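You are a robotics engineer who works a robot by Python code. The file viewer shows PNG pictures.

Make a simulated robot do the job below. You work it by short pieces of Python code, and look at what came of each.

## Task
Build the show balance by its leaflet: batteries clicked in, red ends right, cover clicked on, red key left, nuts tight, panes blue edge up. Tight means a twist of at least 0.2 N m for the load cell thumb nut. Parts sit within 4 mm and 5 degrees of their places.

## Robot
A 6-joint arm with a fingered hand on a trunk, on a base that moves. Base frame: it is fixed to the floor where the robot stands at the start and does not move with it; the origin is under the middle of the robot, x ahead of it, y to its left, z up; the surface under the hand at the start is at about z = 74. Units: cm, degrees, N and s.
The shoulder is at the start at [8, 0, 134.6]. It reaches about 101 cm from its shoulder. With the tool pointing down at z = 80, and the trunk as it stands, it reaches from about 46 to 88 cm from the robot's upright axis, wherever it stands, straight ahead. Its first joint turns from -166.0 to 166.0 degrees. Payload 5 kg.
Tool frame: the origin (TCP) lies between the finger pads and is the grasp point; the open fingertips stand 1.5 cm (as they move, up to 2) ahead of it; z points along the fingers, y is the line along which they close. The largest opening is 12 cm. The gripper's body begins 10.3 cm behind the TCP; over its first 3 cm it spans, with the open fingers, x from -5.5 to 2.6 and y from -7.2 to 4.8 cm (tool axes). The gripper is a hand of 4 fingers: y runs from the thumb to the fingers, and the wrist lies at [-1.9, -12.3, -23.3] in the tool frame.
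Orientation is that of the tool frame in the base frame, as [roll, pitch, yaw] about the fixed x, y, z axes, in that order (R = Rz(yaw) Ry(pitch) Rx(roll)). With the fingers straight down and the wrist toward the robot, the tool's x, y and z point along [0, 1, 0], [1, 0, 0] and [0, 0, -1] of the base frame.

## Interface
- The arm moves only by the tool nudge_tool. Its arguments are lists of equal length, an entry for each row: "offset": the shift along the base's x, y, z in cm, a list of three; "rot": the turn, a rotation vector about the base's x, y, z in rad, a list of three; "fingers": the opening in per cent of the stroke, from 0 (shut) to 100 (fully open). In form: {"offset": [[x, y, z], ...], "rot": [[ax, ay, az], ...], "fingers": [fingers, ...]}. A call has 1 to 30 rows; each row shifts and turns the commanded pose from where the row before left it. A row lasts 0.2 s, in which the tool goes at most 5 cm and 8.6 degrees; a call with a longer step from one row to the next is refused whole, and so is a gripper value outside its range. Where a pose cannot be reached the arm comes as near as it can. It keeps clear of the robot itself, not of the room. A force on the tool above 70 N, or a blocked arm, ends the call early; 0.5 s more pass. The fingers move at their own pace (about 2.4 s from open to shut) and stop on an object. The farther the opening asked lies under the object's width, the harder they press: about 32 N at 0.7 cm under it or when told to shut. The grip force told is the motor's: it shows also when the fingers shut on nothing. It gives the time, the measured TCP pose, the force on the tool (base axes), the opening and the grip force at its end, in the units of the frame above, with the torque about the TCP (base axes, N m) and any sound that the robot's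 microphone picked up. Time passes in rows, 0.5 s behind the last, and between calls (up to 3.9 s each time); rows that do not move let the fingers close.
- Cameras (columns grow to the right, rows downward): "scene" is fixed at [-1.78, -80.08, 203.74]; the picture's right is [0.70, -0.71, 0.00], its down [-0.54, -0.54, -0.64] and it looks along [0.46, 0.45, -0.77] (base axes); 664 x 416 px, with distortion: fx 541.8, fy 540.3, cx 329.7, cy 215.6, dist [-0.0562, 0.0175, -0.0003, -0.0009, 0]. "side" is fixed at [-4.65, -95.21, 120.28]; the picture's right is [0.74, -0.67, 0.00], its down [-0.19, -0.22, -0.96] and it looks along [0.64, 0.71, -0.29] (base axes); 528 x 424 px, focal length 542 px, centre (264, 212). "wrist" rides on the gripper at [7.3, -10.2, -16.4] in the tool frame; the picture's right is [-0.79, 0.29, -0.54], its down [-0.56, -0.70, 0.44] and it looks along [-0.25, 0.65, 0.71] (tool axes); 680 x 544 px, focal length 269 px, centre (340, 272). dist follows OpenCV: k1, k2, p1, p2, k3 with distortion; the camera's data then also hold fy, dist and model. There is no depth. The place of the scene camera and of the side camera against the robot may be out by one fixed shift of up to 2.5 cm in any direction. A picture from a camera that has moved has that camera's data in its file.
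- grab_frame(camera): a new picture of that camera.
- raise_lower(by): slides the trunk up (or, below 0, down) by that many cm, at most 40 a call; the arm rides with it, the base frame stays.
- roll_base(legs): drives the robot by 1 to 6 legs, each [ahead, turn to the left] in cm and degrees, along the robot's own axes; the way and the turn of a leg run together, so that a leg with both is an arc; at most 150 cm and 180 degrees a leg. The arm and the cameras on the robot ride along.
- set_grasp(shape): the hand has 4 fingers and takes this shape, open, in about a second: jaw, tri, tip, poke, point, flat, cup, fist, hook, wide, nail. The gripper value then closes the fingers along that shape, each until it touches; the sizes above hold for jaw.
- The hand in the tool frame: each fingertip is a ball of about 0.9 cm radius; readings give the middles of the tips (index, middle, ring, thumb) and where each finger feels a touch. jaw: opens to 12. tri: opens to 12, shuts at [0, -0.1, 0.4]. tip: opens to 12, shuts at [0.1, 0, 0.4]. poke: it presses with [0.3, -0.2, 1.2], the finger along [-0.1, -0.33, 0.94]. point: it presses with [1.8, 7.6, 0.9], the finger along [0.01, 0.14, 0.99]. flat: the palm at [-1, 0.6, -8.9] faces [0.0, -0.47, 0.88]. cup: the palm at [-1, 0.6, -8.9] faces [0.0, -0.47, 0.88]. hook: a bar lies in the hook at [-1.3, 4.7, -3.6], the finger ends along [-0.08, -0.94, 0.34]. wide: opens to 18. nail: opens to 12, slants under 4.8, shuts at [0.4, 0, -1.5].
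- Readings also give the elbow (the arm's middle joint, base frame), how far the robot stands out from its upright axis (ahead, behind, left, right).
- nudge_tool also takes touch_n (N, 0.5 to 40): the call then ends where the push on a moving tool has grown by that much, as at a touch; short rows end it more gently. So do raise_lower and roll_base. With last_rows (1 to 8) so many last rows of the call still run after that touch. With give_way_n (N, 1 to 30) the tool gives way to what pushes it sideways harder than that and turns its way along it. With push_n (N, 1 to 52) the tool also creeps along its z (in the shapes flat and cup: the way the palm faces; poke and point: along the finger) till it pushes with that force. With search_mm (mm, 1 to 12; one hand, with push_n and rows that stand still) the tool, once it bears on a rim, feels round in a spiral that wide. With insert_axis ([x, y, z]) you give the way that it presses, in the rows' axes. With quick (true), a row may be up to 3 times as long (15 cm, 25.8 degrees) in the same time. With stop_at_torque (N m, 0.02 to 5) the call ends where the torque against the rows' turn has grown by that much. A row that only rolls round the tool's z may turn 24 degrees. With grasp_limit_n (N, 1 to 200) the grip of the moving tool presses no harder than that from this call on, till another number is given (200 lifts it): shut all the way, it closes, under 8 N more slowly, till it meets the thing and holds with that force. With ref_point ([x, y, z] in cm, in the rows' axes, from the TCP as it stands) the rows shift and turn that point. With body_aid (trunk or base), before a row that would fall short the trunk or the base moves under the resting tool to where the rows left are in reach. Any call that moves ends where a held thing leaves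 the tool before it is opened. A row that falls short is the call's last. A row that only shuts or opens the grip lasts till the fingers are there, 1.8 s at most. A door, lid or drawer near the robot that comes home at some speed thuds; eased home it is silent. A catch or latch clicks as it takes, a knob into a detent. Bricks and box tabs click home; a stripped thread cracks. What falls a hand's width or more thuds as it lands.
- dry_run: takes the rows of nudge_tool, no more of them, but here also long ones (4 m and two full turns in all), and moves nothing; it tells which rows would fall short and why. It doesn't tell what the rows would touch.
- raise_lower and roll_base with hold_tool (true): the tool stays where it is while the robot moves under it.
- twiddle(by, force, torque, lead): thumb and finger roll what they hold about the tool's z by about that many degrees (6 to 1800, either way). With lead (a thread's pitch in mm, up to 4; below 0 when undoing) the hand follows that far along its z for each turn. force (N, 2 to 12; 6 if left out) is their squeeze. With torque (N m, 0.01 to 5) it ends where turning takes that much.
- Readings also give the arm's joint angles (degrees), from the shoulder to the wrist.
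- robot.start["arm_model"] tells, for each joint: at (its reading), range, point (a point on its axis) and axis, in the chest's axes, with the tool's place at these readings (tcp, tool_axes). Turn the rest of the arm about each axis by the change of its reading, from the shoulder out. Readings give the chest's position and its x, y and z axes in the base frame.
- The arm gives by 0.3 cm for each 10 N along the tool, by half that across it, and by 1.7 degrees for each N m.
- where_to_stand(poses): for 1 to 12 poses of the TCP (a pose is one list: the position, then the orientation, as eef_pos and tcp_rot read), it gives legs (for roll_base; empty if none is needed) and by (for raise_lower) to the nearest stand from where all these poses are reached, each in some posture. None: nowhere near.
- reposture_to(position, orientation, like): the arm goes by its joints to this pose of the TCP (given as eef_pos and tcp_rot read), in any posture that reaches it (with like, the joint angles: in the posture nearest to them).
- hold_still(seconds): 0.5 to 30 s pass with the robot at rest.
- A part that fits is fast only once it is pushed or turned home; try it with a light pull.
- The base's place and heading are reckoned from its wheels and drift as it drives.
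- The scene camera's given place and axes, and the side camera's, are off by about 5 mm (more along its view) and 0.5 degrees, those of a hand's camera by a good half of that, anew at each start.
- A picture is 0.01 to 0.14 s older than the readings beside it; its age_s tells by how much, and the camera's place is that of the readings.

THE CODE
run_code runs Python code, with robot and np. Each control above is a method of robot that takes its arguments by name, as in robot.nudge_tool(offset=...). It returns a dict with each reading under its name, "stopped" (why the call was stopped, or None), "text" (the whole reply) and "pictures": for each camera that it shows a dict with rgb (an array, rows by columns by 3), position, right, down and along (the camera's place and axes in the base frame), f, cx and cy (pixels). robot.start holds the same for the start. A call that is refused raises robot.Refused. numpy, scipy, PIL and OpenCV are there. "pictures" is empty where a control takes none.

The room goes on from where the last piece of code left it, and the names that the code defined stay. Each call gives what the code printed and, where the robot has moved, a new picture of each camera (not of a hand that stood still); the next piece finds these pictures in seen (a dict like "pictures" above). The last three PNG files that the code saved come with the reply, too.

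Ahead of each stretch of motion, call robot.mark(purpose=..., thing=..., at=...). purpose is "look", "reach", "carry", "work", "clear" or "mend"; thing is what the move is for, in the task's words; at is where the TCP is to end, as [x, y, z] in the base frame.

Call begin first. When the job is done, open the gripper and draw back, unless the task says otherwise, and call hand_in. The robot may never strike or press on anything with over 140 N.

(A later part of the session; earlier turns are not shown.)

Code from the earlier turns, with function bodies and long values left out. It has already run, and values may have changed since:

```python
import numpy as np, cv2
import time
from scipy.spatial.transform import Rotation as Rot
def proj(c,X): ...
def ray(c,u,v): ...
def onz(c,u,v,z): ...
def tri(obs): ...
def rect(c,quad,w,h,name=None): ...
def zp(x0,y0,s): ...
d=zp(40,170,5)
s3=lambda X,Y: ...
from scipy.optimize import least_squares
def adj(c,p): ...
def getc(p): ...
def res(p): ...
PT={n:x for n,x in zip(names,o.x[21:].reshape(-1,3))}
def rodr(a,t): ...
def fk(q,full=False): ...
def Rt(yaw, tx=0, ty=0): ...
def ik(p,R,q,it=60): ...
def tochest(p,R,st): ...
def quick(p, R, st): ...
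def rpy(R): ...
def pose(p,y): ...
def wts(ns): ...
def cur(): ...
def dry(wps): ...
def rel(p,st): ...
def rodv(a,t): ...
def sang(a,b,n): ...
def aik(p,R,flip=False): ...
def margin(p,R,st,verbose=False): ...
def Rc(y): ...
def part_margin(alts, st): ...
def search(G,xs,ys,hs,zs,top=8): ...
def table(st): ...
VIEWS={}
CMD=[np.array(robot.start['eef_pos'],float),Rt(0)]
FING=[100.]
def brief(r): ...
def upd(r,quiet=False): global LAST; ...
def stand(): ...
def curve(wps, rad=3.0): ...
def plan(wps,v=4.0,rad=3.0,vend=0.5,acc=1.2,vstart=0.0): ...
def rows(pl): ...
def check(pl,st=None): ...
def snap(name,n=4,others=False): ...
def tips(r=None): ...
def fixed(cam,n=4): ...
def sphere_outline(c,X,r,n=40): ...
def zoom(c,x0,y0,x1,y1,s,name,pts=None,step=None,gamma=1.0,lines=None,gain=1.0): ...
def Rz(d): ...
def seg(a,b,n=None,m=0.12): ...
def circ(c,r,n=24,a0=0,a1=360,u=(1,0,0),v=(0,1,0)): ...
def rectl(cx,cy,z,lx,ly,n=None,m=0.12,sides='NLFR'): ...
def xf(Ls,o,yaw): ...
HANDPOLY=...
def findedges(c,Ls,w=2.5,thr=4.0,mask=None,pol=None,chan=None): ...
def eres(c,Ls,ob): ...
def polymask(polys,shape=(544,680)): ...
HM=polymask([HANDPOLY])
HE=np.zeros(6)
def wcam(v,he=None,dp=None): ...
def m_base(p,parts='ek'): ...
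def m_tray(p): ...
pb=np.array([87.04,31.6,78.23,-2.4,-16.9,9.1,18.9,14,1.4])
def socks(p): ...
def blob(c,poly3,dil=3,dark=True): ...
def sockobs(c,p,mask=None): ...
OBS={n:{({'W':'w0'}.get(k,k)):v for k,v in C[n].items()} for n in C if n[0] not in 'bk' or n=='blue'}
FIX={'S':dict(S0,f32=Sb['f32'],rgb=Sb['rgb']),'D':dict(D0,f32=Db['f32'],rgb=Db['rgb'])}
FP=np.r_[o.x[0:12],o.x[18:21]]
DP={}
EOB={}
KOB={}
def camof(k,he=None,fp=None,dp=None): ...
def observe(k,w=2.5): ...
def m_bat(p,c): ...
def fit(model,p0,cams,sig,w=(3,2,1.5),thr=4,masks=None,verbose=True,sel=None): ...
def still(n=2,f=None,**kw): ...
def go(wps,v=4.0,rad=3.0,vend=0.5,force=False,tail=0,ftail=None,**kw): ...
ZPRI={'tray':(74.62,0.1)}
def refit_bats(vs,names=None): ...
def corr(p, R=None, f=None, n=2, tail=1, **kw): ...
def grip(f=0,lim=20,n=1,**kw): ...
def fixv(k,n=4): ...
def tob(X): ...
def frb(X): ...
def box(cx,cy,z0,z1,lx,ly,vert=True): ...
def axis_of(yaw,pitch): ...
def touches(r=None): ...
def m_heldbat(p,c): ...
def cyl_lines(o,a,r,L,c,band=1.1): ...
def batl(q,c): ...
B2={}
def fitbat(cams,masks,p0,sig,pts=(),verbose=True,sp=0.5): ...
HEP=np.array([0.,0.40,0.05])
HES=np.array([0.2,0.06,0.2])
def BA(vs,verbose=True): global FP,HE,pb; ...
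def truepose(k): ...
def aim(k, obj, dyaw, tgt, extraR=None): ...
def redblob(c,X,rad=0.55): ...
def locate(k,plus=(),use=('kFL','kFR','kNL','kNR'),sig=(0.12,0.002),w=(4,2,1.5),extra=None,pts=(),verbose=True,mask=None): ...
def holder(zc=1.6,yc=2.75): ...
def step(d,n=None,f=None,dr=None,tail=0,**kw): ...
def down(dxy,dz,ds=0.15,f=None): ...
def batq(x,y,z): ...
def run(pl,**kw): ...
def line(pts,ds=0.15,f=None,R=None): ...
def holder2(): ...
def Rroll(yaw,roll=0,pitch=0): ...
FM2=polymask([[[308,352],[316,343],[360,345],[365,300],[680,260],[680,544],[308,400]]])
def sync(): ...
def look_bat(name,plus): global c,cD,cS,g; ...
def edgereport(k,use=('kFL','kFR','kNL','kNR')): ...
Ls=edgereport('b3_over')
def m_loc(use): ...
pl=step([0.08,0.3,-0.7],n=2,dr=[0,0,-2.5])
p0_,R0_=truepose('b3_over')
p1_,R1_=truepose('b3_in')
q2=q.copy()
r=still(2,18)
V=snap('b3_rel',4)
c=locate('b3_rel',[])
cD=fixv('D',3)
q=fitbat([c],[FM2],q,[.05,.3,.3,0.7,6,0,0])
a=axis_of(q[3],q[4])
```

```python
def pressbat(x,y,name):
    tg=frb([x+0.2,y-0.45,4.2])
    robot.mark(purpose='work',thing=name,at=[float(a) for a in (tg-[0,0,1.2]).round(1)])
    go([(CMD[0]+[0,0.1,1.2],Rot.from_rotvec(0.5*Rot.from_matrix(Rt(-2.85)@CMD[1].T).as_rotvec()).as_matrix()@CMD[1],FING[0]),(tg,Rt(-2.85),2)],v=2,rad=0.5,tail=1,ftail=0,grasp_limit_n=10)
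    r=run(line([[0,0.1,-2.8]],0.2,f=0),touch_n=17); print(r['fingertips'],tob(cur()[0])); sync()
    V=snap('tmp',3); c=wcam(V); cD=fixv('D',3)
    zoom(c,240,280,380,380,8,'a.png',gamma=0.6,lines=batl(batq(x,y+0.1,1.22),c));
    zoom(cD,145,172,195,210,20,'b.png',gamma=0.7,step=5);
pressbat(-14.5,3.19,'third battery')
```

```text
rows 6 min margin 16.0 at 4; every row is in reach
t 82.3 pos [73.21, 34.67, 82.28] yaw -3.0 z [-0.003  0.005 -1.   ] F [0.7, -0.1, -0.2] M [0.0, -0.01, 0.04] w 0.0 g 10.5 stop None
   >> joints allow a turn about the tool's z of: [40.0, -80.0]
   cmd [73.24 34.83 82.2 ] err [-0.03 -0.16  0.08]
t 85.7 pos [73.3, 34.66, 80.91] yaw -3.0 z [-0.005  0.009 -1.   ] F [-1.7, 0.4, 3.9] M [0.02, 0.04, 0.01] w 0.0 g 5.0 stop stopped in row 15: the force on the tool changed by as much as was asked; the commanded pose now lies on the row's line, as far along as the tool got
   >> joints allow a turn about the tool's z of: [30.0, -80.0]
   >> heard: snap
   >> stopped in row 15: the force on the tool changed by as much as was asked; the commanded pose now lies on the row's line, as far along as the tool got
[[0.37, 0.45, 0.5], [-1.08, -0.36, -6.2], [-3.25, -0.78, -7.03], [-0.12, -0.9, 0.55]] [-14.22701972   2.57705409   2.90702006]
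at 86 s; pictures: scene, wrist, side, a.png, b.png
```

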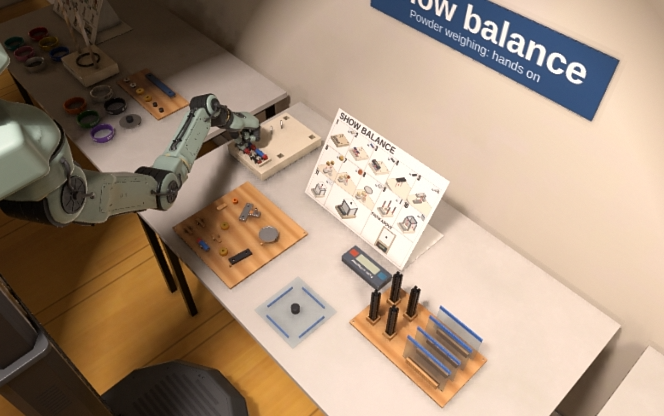

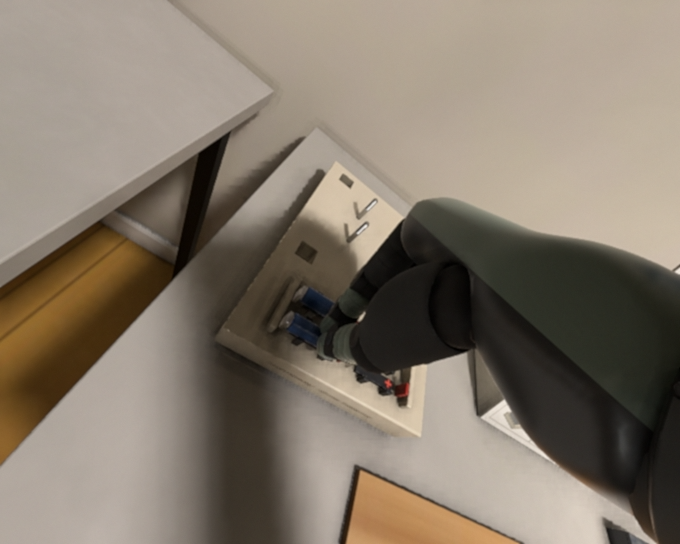

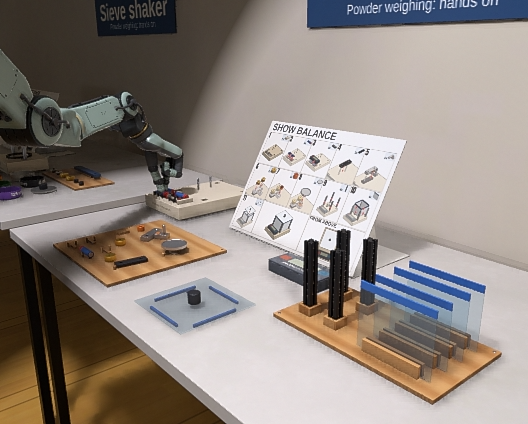

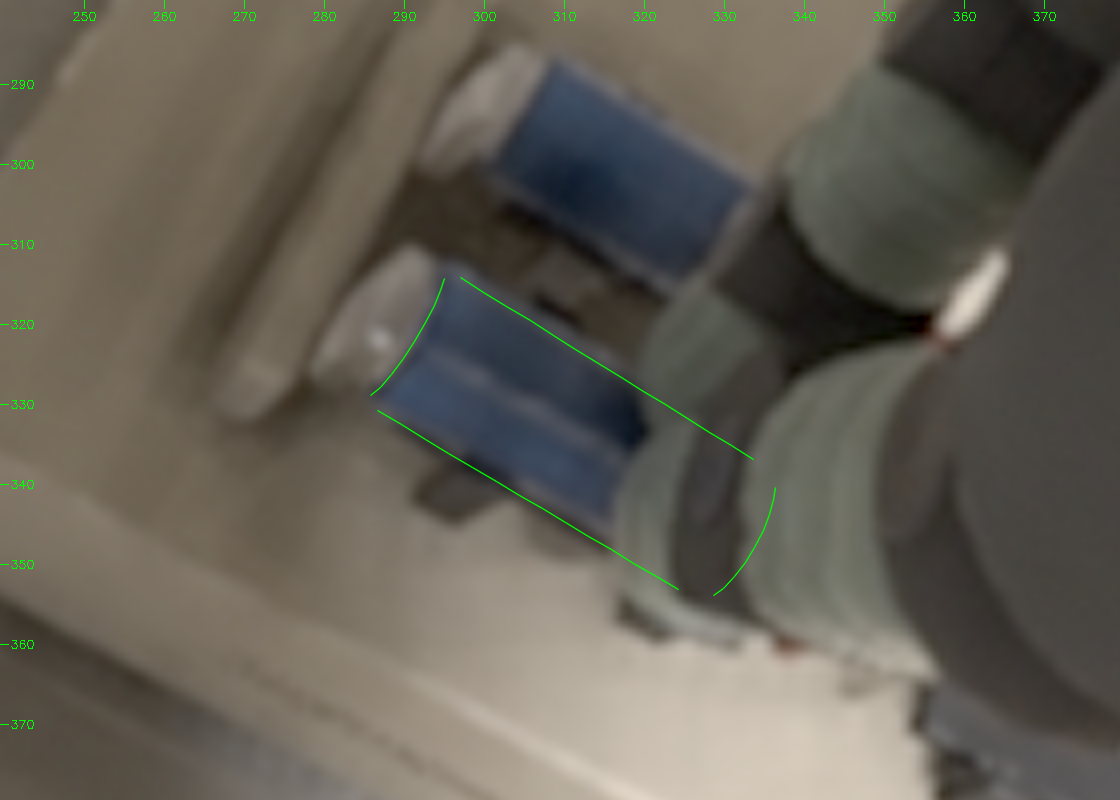

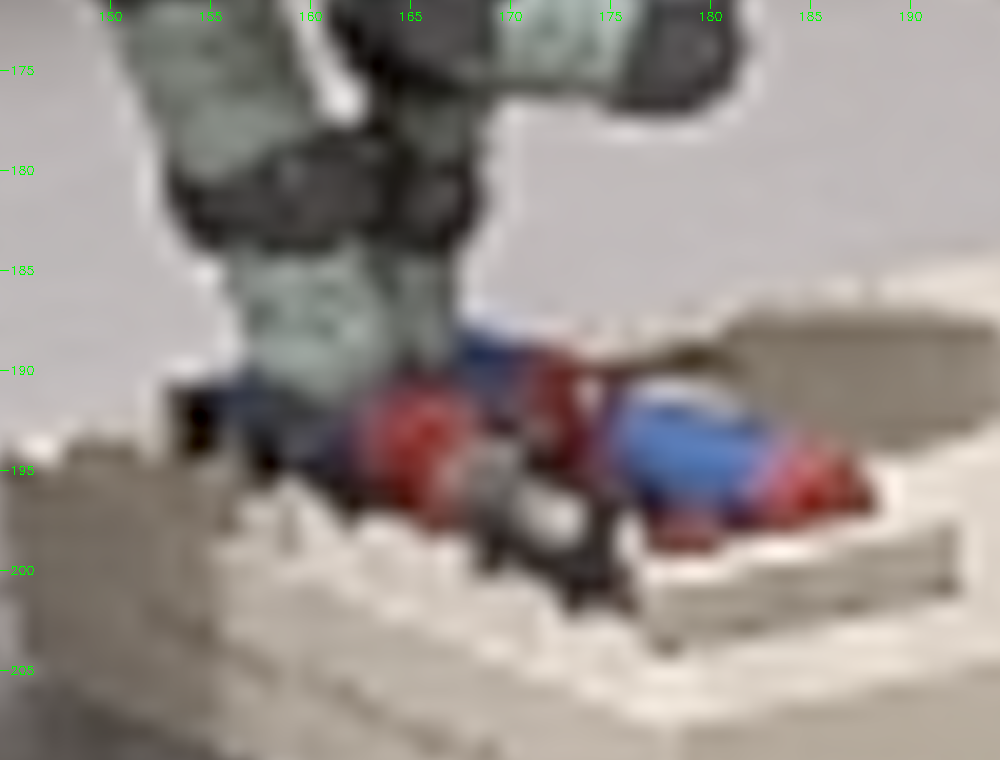

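```python
print(stand())
for z in(150,153,155.5):
    for pit in(0,6,12):
        print(z,pit,end=': '); margin(np.array([40.1,15.5,76.6]),Rroll(177.6,0,pit),(0,0,0,z),True)
        print('      hi',end=': '); margin(np.array([40.1,15.5,79.6]),Rroll(177.6,0,pit),(0,0,0,z),True)
for y,pos in[(0,(60,25,95)),(30,(58,23,92)),(60,(55,22,90)),(90,(52,20,86)),(120,(48,18,83)),(150,(44,16,81)),(165,(42,16,80))]:
    print(y,end=': '); margin(np.array(pos),Rt(y),(0,0,0,155.5),True)
cams=[camof(k) for k in('b1_hover','b1_low','b3_hover')]
q=fitbat(cams,[HM,HM,HM],B2['b4'],[.3,.3,.1,2,0,0,.2])
q=fitbat(cams[2:],[HM],[40.1,14.2,76.24,177.6,0,0.715,0.93],[.3,.3,0,2,0,0,.2])
```

```text
(-0.16, -0.05, 0.0, 134.56)
150 0: [ -21.   17.    0.   58.   15. -109. -156.] [ 22.6   5.6 -37.8] 69.1 [ 16.   4.  99.  88. 147.  14.  77.  42.  58.]
      hi: [ -21.   15.    0.   66.   15. -115. -154.] [ 21.6   5.2 -38.2] 67.0 [ 22.  -2. 105.  80. 147.  16.  75.  40.  58.]
150 6: [ -22.   13.    0.   67.   13. -108. -155.] [ 19.7   4.7 -38.9] 66.7 [ 23.   5.  98.  79. 149.  15.  73.  36.  56.]
      hi: [ -22.   11.    0.   74.   13. -113. -153.] [ 18.9   4.4 -39.2] 64.5 [ 29.  -0. 103.  72. 149.  17.  71.  35.  56.]
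150 12: [ -24.    8.    0.   74.   11. -105. -153.] [ 16.9   3.9 -39.7] 64.5 [ 30.   8.  95.  72. 151.  17.  68.  31.  55.]
      hi: [ -24.    7.    0.   80.   11. -110. -152.] [ 16.4   3.6 -39.9] 62.2 [ 36.   3. 100.  66. 151.  18.  67.  30.  54.]
153 0: [ -21.   20.    0.   49.   14. -103. -158.] [ 24.3   6.2 -37. ] 71.3 [  9.  10.  93.  97. 148.  12.  80.  46.  66.]
      hi: [ -21.   17.    0.   58.   15. -109. -156.] [ 22.6   5.6 -37.8] 69.1 [ 16.   4.  99.  88. 147.  14.  77.  42.  64.]
153 6: [ -22.   14.    0.   59.   13. -102. -156.] [ 20.8   5.2 -38.5] 68.9 [ 16.  11.  92.  87. 149.  14.  74.  39.  63.]
      hi: [ -22.   13.    0.   67.   13. -108. -155.] [ 19.7   4.7 -38.9] 66.7 [ 23.   5.  98.  79. 149.  15.  73.  36.  62.]
153 12: [ -24.   10.    0.   67.   11.  -99. -154.] [ 17.9   4.3 -39.4] 66.7 [ 23.  14.  89.  79. 151.  16.  70.  33.  61.]
      hi: [ -24.    8.    0.   74.   11. -105. -153.] [ 16.9   3.9 -39.7] 64.5 [ 30.   8.  95.  72. 151.  17.  68.  31.  61.]
155.5 0: [ -21.   23.    0.   38.   14.  -96. -160.] [ 26.4   7.  -35.9] 73.2 [  3.  17.  86. 108. 148.  10.  83.  50.  73.]
      hi: [ -21.   19.    0.   50.   14. -104. -158.] [ 23.9   6.1 -37.2] 70.9 [ 10.   9.  94.  96. 148.  12.  79.  45.  71.]
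155.5 6: [ -22.   17.    0.   51.   12.  -96. -157.] [ 22.2   5.8 -37.9] 70.8 [ 10.  17.  86.  95. 150.  13.  77.  41.  69.]
      hi: [ -22.   14.    0.   60.   13. -103. -156.] [ 20.6   5.1 -38.6] 68.6 [ 17.  10.  93.  86. 149.  14.  74.  38.  68.]
155.5 12: [ -24.   12.    0.   60.   11.  -94. -155.] [ 18.9   4.8 -39.1] 68.7 [ 17.  19.  84.  86. 151.  15.  72.  35.  67.]
      hi: [ -24.   10.    0.   68.   11. -100. -154.] [ 17.7   4.2 -39.5] 66.3 [ 24.  13.  90.  78. 151.  16.  70.  32.  66.]
0: [-30.  11.   0.  88. -19. -68.  32.] [ 18.2   5.9 -39.2] 59.1 [ 46.  45.  58.  58. 143. 138.  71.  33.  67.]
30: [-21.   7.   0.  89.   7. -60. -11.] [ 16.3   3.1 -39.9] 58.9 [ 46.  53.  50.  57. 155. 159.  67.  30.  65.]
60: [-14.   8.   0.  84.  28. -67. -51.] [ 17.4   2.3 -39.7] 60.8 [ 40.  46.  57.  62. 134. 119.  68.  32.  66.]
90: [-10.  13.   0.  70.  37. -79. -86.] [ 21.    2.2 -38.7] 65.6 [ 26.  34.  69.  76. 125.  84.  73.  39.  68.]
120: [ -10.   18.    0.   58.   34.  -91. -114.] [ 24.2   2.8 -37.4] 69.1 [ 15.  22.  81.  88. 128.  56.  78.  45.  70.]
150: [ -14.   21.    0.   51.   25.  -99. -139.] [ 25.5   4.2 -36.7] 70.9 [ 10.  14.  89.  95. 137.  31.  81.  48.  72.]
165: [ -18.   21.    0.   48.   19. -101. -149.] [ 25.4   5.5 -36.6] 71.4 [  9.  12.  91.  98. 143.  21.  81.  48.  72.]
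bat [ 40.121  14.007  76.046 177.844   0.      0.693   1.007] sd [0.01 0.03 0.03 0.32 0.   0.   0.02] [44, 44, 45] [0.32, 0.6, 1.19] []
bat [ 40.003  14.097  76.24  177.398   0.      0.715   1.044] sd [0.01 0.01 0.   0.43 0.   0.   0.02] [45] [0.26] []
at 86 s; pictures: none, as the robot has not moved
```

```python
def trunk(by,**kw):
    p=cur()[0].copy(); r=upd(robot.raise_lower(by=by,**kw))
    if not kw.get('hold_tool'): CMD[0]=CMD[0]+[0,0,by]
    print('   stand',stand(),'err',(cur()[0]-CMD[0]).round(2)); return r
robot.mark(purpose='reach',thing='fourth battery',at=[40.1,15.4,76.6])
go([(CMD[0]+[-1.0,-0.3,2.5],Rt(-2.8),10)],v=2)
trunk(19.5)
wp=[((60,26,96),Rt(30),18),((50,20,87),Rt(100),18),((43,16.5,81.5),Rt(160),18),((40.1,15.45,79.3),Rt(177.6),18)]
r=go(wp,v=4.5,rad=4,tail=1); print(r['joint angles'])
V=snap('b4_hover',8); c=wcam(V)
zoom(c,240,280,400,420,7,'a.png',gamma=0.6,lines=batl(q,c));
```

```text
rows 3 min margin 15.7 at 0; every row is in reach
t 86.8 pos [72.42, 34.4, 83.04] yaw -3.0 z [ 0.003 -0.    -1.   ] F [-1.2, -0.5, 0.3] M [-0.02, -0.01, -0.03] w 1.07 g 0.0 stop None
   >> joints allow a turn about the tool's z of: [40.0, -90.0]
   cmd [72.3  34.36 83.41] err [ 0.12  0.04 -0.37]
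t 89.8 pos [72.24, 34.33, 102.65] yaw -3.0 z [ 0.002 -0.    -1.   ] F [-1.1, -0.5, -0.2] M [0.0, -0.01, 0.01] w 1.11 g 0.1 stop None
   stand (0.12, 0.0, 0.0, 153.97) err [-0.06 -0.03 -0.26]
rows 28 min margin 6.1 at 26; every row is in reach
t 95.6 pos [40.1, 15.36, 79.14] yaw 177.8 z [-0.002  0.    -1.   ] F [0.4, 0.5, 0.9] M [0.0, -0.01, 0.01] w 2.15 g 0.1 stop None
   >> joints allow a turn about the tool's z of: [130.0, -20.0]
   cmd [40.1  15.45 79.3 ] err [-0.   -0.09 -0.16]
[-20.8, 18.4, 0.0, 53.4, 14.3, -106.2, -157.3]
at 96 s; pictures: scene, wrist, side, a.png
```

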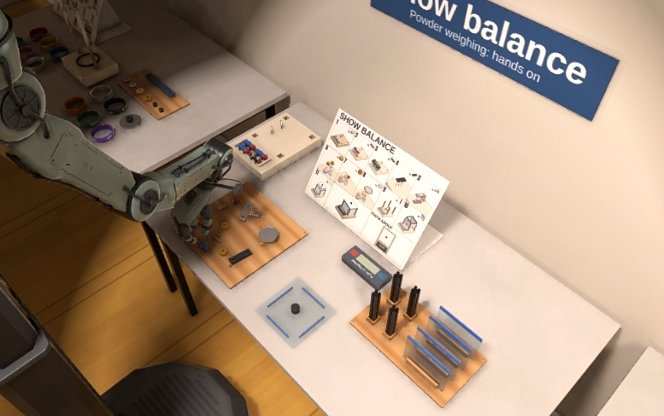

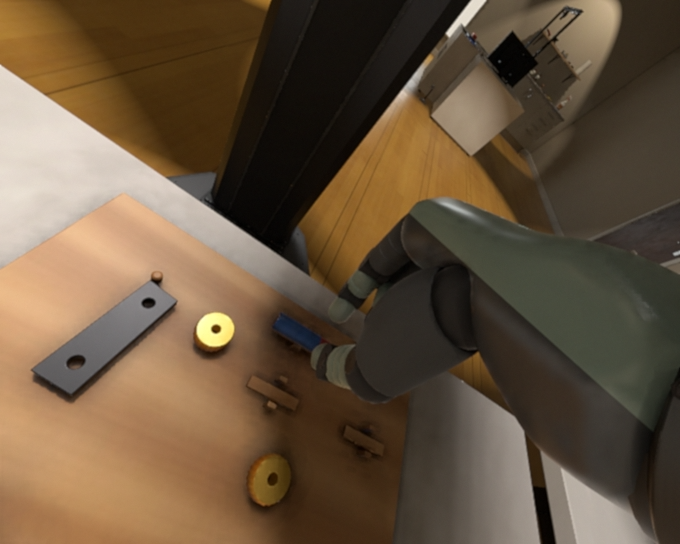

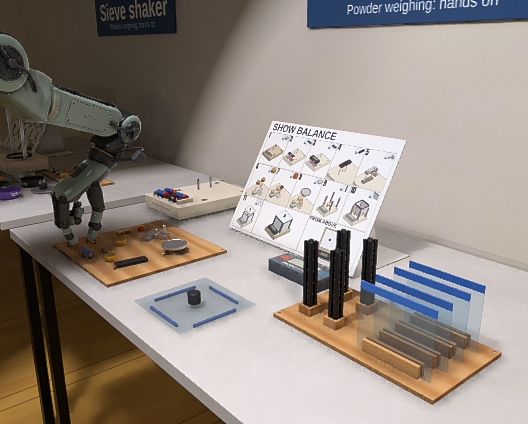

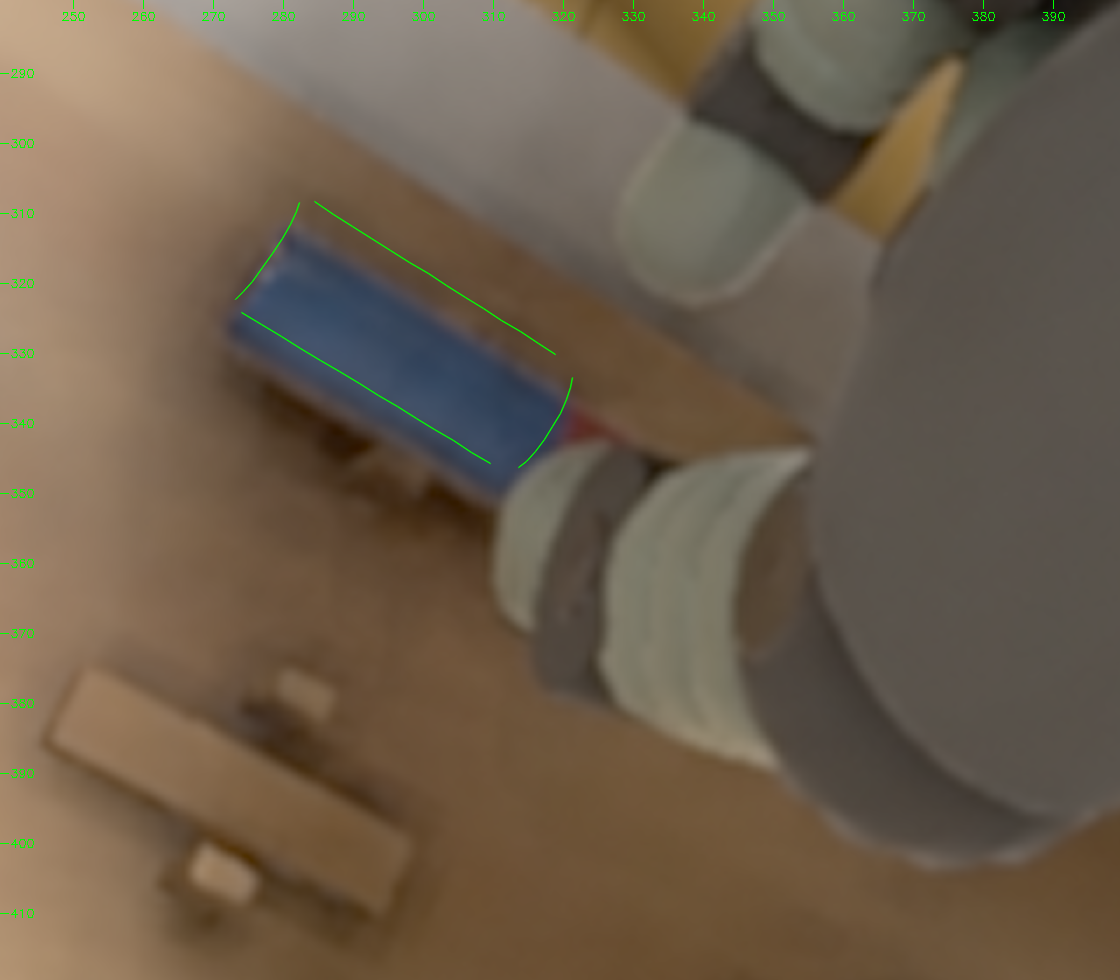

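```python
from scipy.sparse import lil_matrix
def m_nut(p,c):
    x,y,z,r,rh=p; return [circ([x,y,z],r,25)[:-1],circ([x,y,z],rh,11)[:-1]]
def m_spacer(p,c):
    x,y,z,yaw,L,W,ph,rh=p
    return xf(rectl(0,0,0,L,W,n=8,m=0.15)+[circ([s*ph/2,0,0],rh,11)[:-1] for s in(1,-1)],[x,y,z],yaw)
def m_tray2(p,c):
    x,y,z,yaw,lx,ly=p; return xf(rectl(0,0,0,lx,ly,n=30,m=0.04),[x,y,z],yaw)
cv=wcam(VIEWS['b4_hover'])
pn1=np.array([49.2,15.75,76.15,1.3,0.3]);pn2=np.array([42.9,8.3,76.15,1.3,0.3]);psp=np.array([45.35,3.75,75.65,-8.5,7,2.1,4.4,0.33]);ptr=np.array([51.6,11.85,74.8,-2.3,28.65,29.8])
zoom(cv,20,180,320,520,3.6,'a.png',lines=m_nut(pn1,cv)+m_nut(pn2,cv)+m_spacer(psp,cv)+m_tray2(ptr,cv))
c3=wcam(VIEWS['b3_hover']); zoom(c3,40,130,460,540,2.8,'b.png',lines=m_nut(pn1,c3)+m_nut(pn2,c3)+m_spacer(psp,c3)+m_tray2(ptr,c3),gamma=0.7);
```

```text
at 96 s; pictures: a.png, b.png
```

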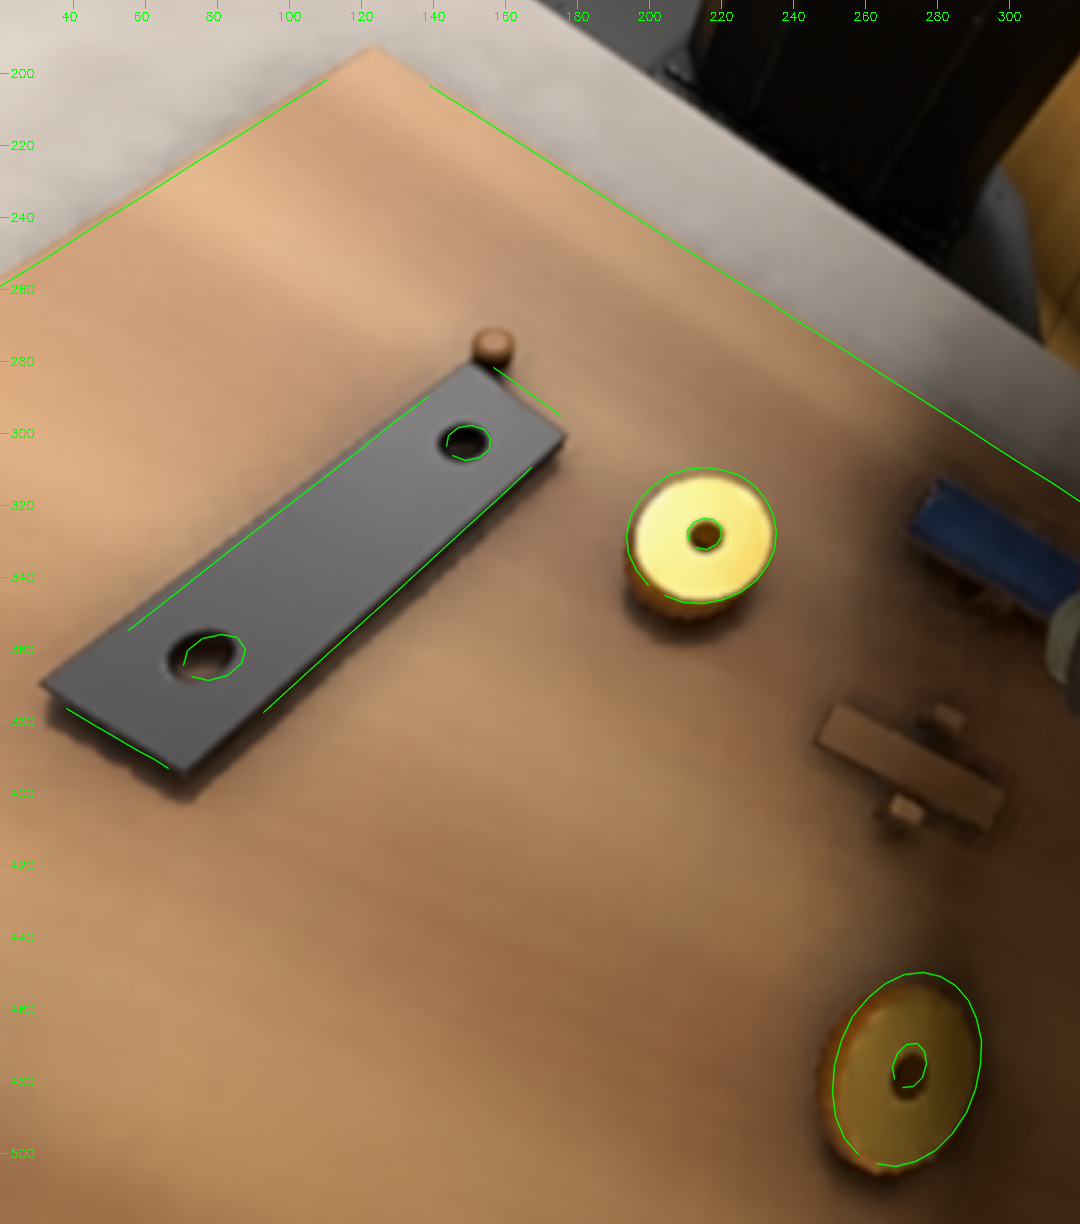

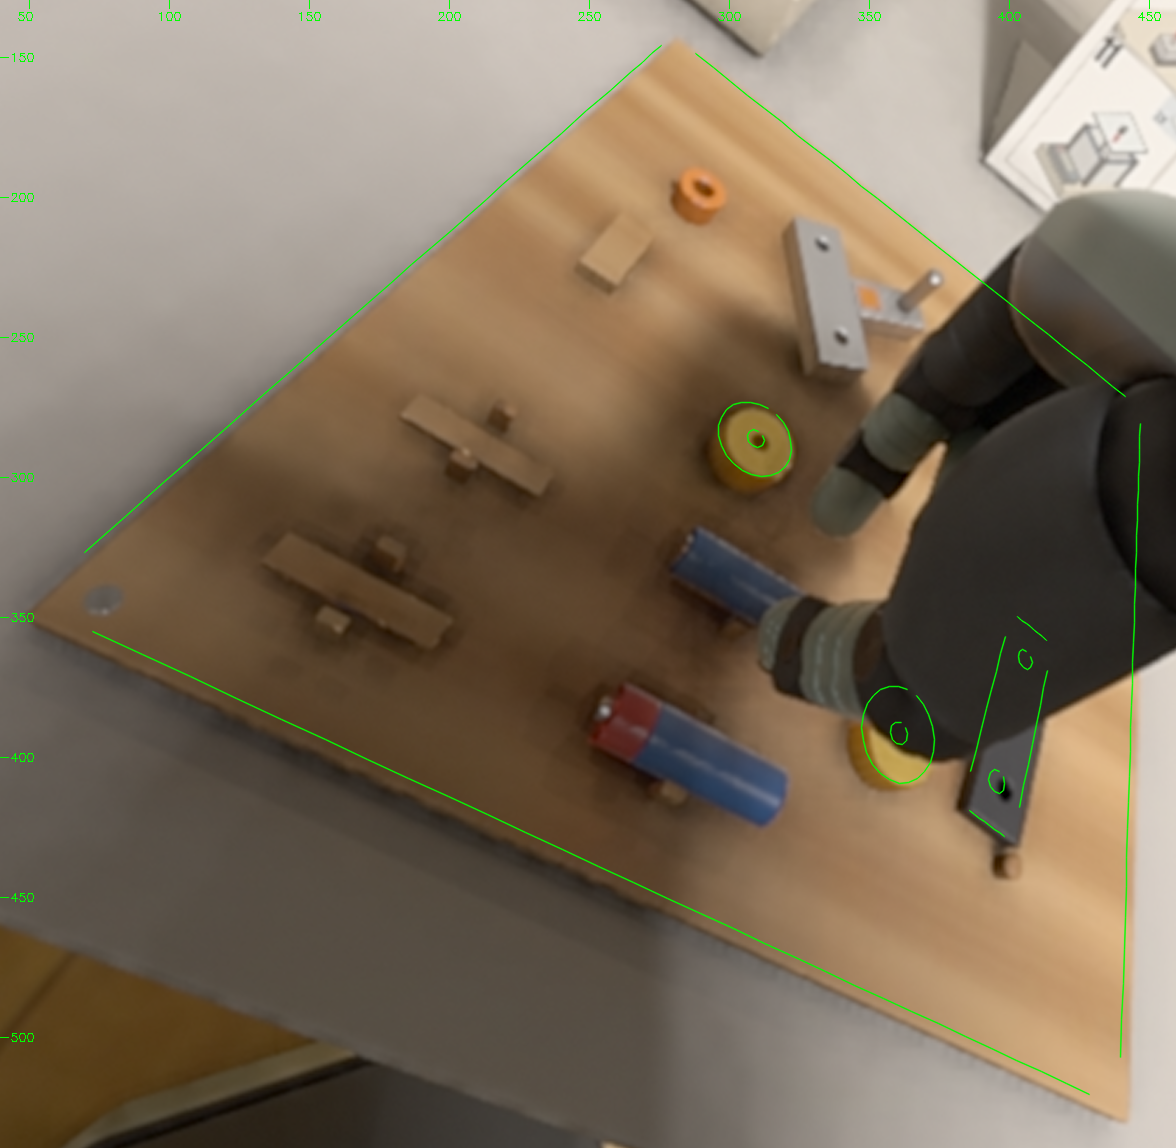

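```python
def darkc(k,uv,r):
    img=(VIEWS[k] if isinstance(k,str) else k)['f32'][:,:,1]; u=np.array(uv,float)
    for it in range(4):
        R_=int(r+3); yy,xx=np.mgrid[int(u[1])-R_:int(u[1])+R_+2,int(u[0])-R_:int(u[0])+R_+2]; d=np.hypot(xx-u[0],yy-u[1]); v=img[yy,xx]
        bg=np.median(v[(d>r)&(d<r+2)]); fg=np.percentile(v[d<r*0.6],30); w_=np.clip(((bg-v)/(bg-fg)-0.2)/0.4,0,1)*(d<r+0.5)
        u=np.array([(xx*w_).sum(),(yy*w_).sum()])/w_.sum()
    return tuple(u)
g_=zp(20,180,3.6); h_=zp(40,130,2.8)
for n,uv,r_ in[('nut2',g_(706,535),6),('nut1',g_(908,1077),9),('spN',g_(464,443),9)]:
    OBS[n]['b4_hover']=darkc('b4_hover',uv,r_); print(n,np.round(uv,1),np.round(OBS[n]['b4_hover'],1))
OBS['spF']['b4_hover']=g_(202,656); OBS['tNR']['b4_hover']=g_(373,45)
OBS['nut1']['b3_hover']=darkc('b3_hover',h_(757,441),5)
OBS['nut1']['w0']=darkc('w0',OBS['nut1']['w0'],4); OBS['nut2']['w0']=darkc('w0',OBS['nut2']['w0'],4); OBS['nut2']['b1_hover']=darkc('b1_hover',OBS['nut2']['b1_hover'],5)
for n,uv in dict(orange=h_(704,185),lcF=h_(822,244),spN=h_(1003,790),screw=h_(103,600),tFL=h_(678,37),tNL=h_(33,617),tNR=h_(1129,1120)).items(): OBS[n]['b3_hover']=uv
OBS['lcN']={'b3_hover':h_(841,336),'S':s3(414,582),'D':d(535,327)}; PT['lcN']=np.array([55.3,14.5,76.1])
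OBS['pin']={'b3_hover':h_(936,277),'S':s3(480,545),'D':d(618,274)}; PT['pin']=np.array([58.7,12.2,78.5])
for k in('b1_low','b2_hover'):
    cc=camof(k)
    for n,r_ in(('nut2',5),('spN',4),('spF',4)):
        u=proj(cc,PT[n])[0]
        if not HM[int(u[1]),int(u[0])]: OBS[n][k]=darkc(k,u,r_); print(k,n,u.round(1),np.round(OBS[n][k],1))
OBS['screw']['b2_hover']=zp(240,280,7)(68,414)
DPS=np.array([.09,.09,.09,.0018,.0018,.0018])
def BA(vs,verbose=True):
    global HE,FP,pb
    ns=[n for n in OBS if sum(k in vs or k in FIX for k in OBS[n])>=2]
    x0=np.r_[HE,FP,pb[:8],np.concatenate([DP.get(k,np.zeros(6)) for k in vs]),np.concatenate([PT[n] for n in ns])]
    def un(x): return x[:6],x[6:21],np.r_[x[21:29],1.5],x[29:29+6*len(vs)].reshape(-1,6),x[29+6*len(vs):].reshape(-1,3)
    II={k:[i for i,n in enumerate(ns) if k in OBS[n]] for k in list(FIX)+list(vs)}
    UV={k:np.array([OBS[ns[i]][k] for i in II[k]]) for k in II}
    it=[ns.index(n) for n in('tFL','tNL','tNR','tFR')]
    def f(x,det=False):
        he,fp,b,dp,X=un(x); r=[(he[:3]-HEP)/HES,he[3:]/0.004,fp[0:3]/0.4,fp[3:6]/0.007,fp[6:9]/0.4,fp[9:12]/0.007,fp[12:]/1.2,(dp/DPS).ravel()]
        r.append([(b[5]-b[4]-26)/0.05,(b[6]-19)/0.05,(b[7]-14)/0.01])
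        Ls=m_base(b,'e'); sk=socks(b); D={}
        for k in list(FIX)+list(vs):
            c=camof(k,he,fp,dp[vs.index(k)] if k in vs else None)
            e=eres(c,Ls,EOB[k]) if k in EOB else np.zeros(0); r.append(e/1.2)
            ks=[proj(c,sk[n])[0]-uv for n,uv in KOB.get(k,{}).items()]; r+= [a/0.2 for a in ks]
            ii=II[k]
            pp=(proj(c,X[ii])-UV[k]) if ii else np.zeros((0,2)); r.append(pp.ravel()/0.4)
            if det: D[k]=(len(e),float(np.round(np.median(np.abs(e)),2)) if len(e) else 0,len(ks),float(np.round(np.sqrt((pp**2).mean()),2)) if ii else 0)
        if 'tray' in ZPRI: r.append([(X[it,2].mean()-ZPRI['tray'][0])/ZPRI['tray'][1]])
        if 'base' in ZPRI: r.append([(b[2]-ZPRI['base'][0])/ZPRI['base'][1]])
        r.append((X[it,2]-X[it,2].mean())/0.02)
        return D if det else np.concatenate(r)
    s=least_squares(f,x0,loss='soft_l1',f_scale=1.5,x_scale='jac',max_nfev=25)
    he,fp,b,dp,X=un(s.x); HE,FP,pb=he,fp,b
    for k,d_ in zip(vs,dp): DP[k]=d_
    for n,x in zip(ns,X): PT[n]=x
    sd=np.sqrt(np.diag(np.linalg.pinv(s.jac.T@s.jac)))
    if verbose:
        print('HE',HE[:3].round(3),np.degrees(HE[3:]).round(2),'sd',sd[:3].round(3),np.degrees(sd[3:6]).round(2)); print('base',pb.round(3),'sd',sd[21:25].round(3))
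        for k,v in f(s.x,True).items(): print(' ',k,v,(DP[k][:3].round(2),np.degrees(DP[k][3:]).round(2)) if k in DP else '')
VS=['w0','b1_hover','b1_low','b1_over','b1_near','b1_done','b2_hover','b2_over','b2_p1','b3_hover','b3_over','b3_rel','b4_hover']
HES=np.array([0.3,0.15,0.3]); ZPRI['tray']=(74.9,0.1)
t=time.time()
for k in VS:
    if k!='b4_hover': observe(k,3.5 if k in('b2_hover','b3_hover') else 2)
BA(VS,False)
for k in VS:
    if k!='b4_hover': observe(k,2)
BA(VS); print(time.time()-t)
for n in ['tFL','nut1','nut2','spF','spN','orange','lcF','lcN','pin']: print(n,PT[n].round(2))
q=fitbat([camof(k) for k in('b1_hover','b1_low','b3_hover','b4_hover')],[HM]*4,[40.2,14.15,76.05,177.6,0,0.715,1.0],[.3,.3,.3,2,0,0,.2])
```

```text
nut2 [215.8 328.2] [215.7 328.6]
nut1 [271.9 478.8] [273.6 478.8]
spN [148.5 302.7] [148.1 302.5]
b1_low nut2 [455.1 427.7] [456.  427.8]
b1_low spN [481.6 441.5] [482.6 441.7]
b1_low spF [483.3 396.6] [483.4 397.4]
b2_hover spN [456.3 394.1] [456.1 394.5]
HE [-0.004  0.475  0.053] [ 0.29 -0.18  0.15] sd [0.06  0.056 0.107] [0.06 0.06 0.1 ]
base [ 87.49   31.417  77.995  -2.89  -16.965   9.072  19.078  13.999   1.5  ] sd [0.061 0.082 0.103 0.11 ]
  S (90, 0.22, 3, 0.23) 
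  D (75, 0.2, 0, 0.21) 
  w0 (88, 0.11, 4, 0.19) (array([ 0.05, -0.07,  0.11]), array([-0.12, -0.04, -0.03]))
  b1_hover (90, 0.14, 3, 0.41) (array([-0.  , -0.04,  0.08]), array([0.06, 0.06, 0.01]))
  b1_low (91, 0.14, 1, 0.26) (array([ 0.03,  0.02, -0.02]), array([-0.  ,  0.04,  0.03]))
  b1_over (65, 0.16, 2, 0.22) (array([ 0.  ,  0.  , -0.02]), array([-0.01,  0.03,  0.02]))
  b1_near (67, 0.14, 2, 0) (array([-0.04, -0.04, -0.03]), array([ 0.02, -0.03,  0.  ]))
  b1_done (67, 0.18, 2, 0) (array([-0.01,  0.17,  0.01]), array([ 0.02, -0.01,  0.02]))
  b2_hover (93, 0.15, 1, 0.05) (array([ 0.06, -0.06,  0.06]), array([ 0.03,  0.03, -0.03]))
  b2_over (70, 0.09, 2, 0) (array([-0.12, -0.07, -0.06]), array([-0.06,  0.01,  0.01]))
  b2_p1 (67, 0.18, 3, 0) (array([ 0.02,  0.12, -0.01]), array([ 0.01,  0.  , -0.17]))
  b3_hover (88, 0.21, 2, 0.26) (array([0.09, 0.13, 0.03]), array([-0.03,  0.03, -0.04]))
  b3_over (65, 0.2, 2, 0) (array([-0.07, -0.06, -0.07]), array([ 0.01, -0.03,  0.14]))
  b3_rel (42, 0.15, 1, 0) (array([ 0.  , -0.01,  0.01]), array([ 0.01, -0.02, -0.02]))
  b4_hover (0, 0, 0, 0.13) (array([-0.02,  0.  , -0.05]), array([0.01, 0.  , 0.02]))
19.760839700698853
tFL [66.59 26.11 74.9 ]
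nut1 [49.25 15.76 76.24]
nut2 [42.9   8.29 76.24]
spF [47.51  3.29 75.8 ]
spN [43.17  3.98 75.72]
orange [57.92 21.55 76.16]
lcF [59.29 16.57 76.13]
lcN [55.45 14.45 76.14]
pin [58.97 12.38 78.37]
bat [ 40.216  14.136  76.04  177.7     0.      0.715   0.983] sd [0.01 0.02 0.02 0.24 0.   0.   0.02] [45, 44, 46, 32] [0.24, 0.48, 0.53, 0.52] []
at 96 s; pictures: none, as the robot has not moved
```

```python
r=go([((40.25,15.5,77.6),Rt(177.6),18),((40.25,15.5,76.68),Rt(177.6),18)],v=1.5,rad=0.5)
r=grip(0,12,2)
robot.mark(purpose='carry',thing='fourth battery',at=[72.5,27.3,80.8])
p=CMD[0].copy()
tg=frb([-14.65,-4.7,4.5])
wp=[(p+[0,0,2.8],Rt(177.6),0),((43,16.5,81.8),Rt(160),0),((50,19,88),Rt(100),0),((61,23,97),Rt(35),0),(tg+[0,0,19.5],Rroll(-5.5,-8,-12),0)]
r=go(wp,v=4.5,rad=3); print(r['fingertips'])
```

```text
rows 3 min margin 6.3 at 2; every row is in reach
t 96.7 pos [40.09, 15.49, 76.45] yaw 177.7 z [-0.004 -0.002 -1.   ] F [0.5, -0.6, 0.2] M [-0.01, -0.02, -0.03] w 2.15 g 0.1 stop None
   >> joints allow a turn about the tool's z of: [150.0, -20.0]
   cmd [40.25 15.5  76.68] err [-0.16 -0.01 -0.23]
t 98.2 pos [40.11, 15.49, 76.41] yaw 177.7 z [-0.004 -0.002 -1.   ] F [0.7, -0.3, 0.0] M [-0.02, 0.01, 0.01] w 0.97 g 12.1 stop None
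   >> mean force: [-0.14, 0.14, 0.1]
   >> touch: [[0.18, 0.72, 0.5], -, -, [-0.07, -0.84, 0.54]]
   >> joints allow a turn about the tool's z of: [150.0, -20.0]
[[0.24, 1.26, 0.43], [-1.09, -0.38, -6.43], [-3.25, -0.96, -7.26], [-0.01, -1.48, 0.34]]
rows 28 min margin 6.5 at 2; every row is in reach
t 104.3 pos [72.66, 27.36, 101.65] yaw -3.4 z [ 0.199 -0.161 -0.967] F [0.2, 0.0, 0.4] M [-0.04, -0.02, 0.02] w 1.01 g 12.0 stop None
   >> touch: [[0.15, 0.68, 0.54], -, -, [0.11, -0.82, 0.49]]
   >> joints allow a turn about the tool's z of: [60.0, -120.0]
   cmd [ 72.62  27.46 101.99] err [ 0.04 -0.1  -0.34]
[[0.24, 1.26, 0.43], [-1.11, -0.23, -6.96], [-3.46, -0.48, -7.81], [-0.01, -1.48, 0.34]]
at 104 s; pictures: scene, wrist, side
```

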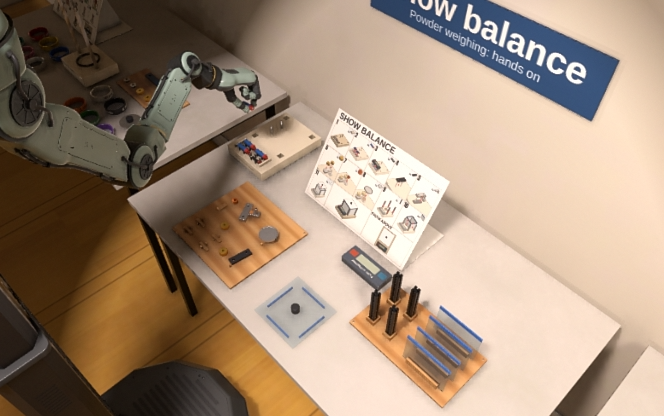

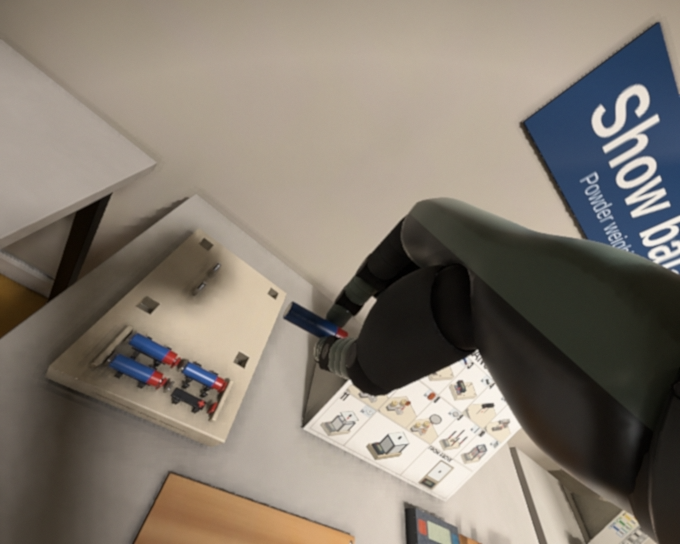

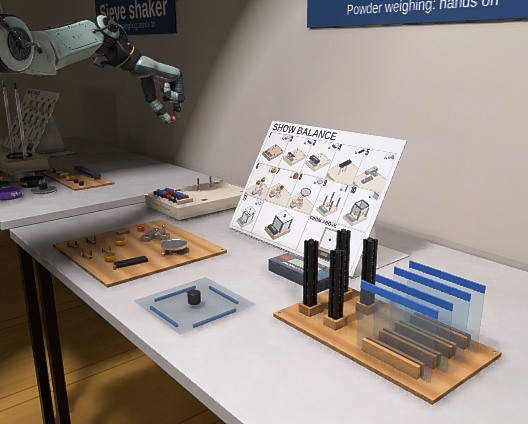

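```python
V=snap('b4_high',8); V['mask']=polymask([HANDPOLY,[[280,318],[293,296],[352,330],[340,345]]])
CMD[0][2]-=0.25
trunk(-19.2)
look_bat('b4_over',['pNR'])
FM=polymask([[[312,352],[316,336],[325,334],[340,336],[362,336],[365,300],[680,260],[680,544],[320,400]],[[324,314],[340,290],[380,250],[400,300],[342,325]]])
ch_=wcam(VIEWS['b4_high']); ph_,Rh_=VIEWS['b4_high']['tcp']; tc=touches(); gh=ph_+Rh_@((tc[0]+tc[3])/2)
qh=fitbat([ch_],[FM],[*(gh-1.25*axis_of(-2,9)+0.1*Rh_[:,2]),-2,9,0.715,0.93],[.06,.5,.06,6,3,0,0])
p1_,R1_=truepose('b4_over'); q=qh.copy(); q[:3]=p1_+R1_@Rh_.T@(qh[:3]-ph_); a=axis_of(q[3],q[4])
print(tob(q[:3]).round(2),'left end',tob(q[:3]-2.4*a).round(2),'red end',tob(q[:3]+2.6*a).round(2),q[3]-pb[3])
zoom(c,230,270,400,420,7,'a.png',gamma=0.6,lines=holder()+batl(q,c));
```

```text
t 107.1 pos [72.48, 27.5, 82.55] yaw -3.5 z [ 0.201 -0.16  -0.966] F [-0.5, 0.4, -0.6] M [-0.03, -0.02, -0.01] w 1.01 g 12.1 stop None
   >> touch: [[0.19, 0.59, 0.5], -, -, [0.11, -0.83, 0.48]]
   stand (0.07, 0.03, 0.0, 134.96) err [-0.14  0.04  0.01]
loc b4_over [ 0.086 -0.01  -0.01 ] [-0.05 -0.08 -0.12] sd [0.021 0.018 0.036] n 134 med 0.17 [array([-0.2,  0.1])]
grip at [-14.71488211  -4.59893908   4.02479943]
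bat [ 72.872  28.738 100.805  -5.515  11.672   0.715   0.93 ] sd [0.06 0.06 0.06 1.36 1.54 0.   0.  ] [36] [0.55] []
[-14.56  -3.29   3.7 ] left end [-14.45  -0.94   3.22] red end [-14.67  -5.83   4.23] -2.625188436988938
at 107 s; pictures: scene, wrist, side, b.png, c.png, a.png
```

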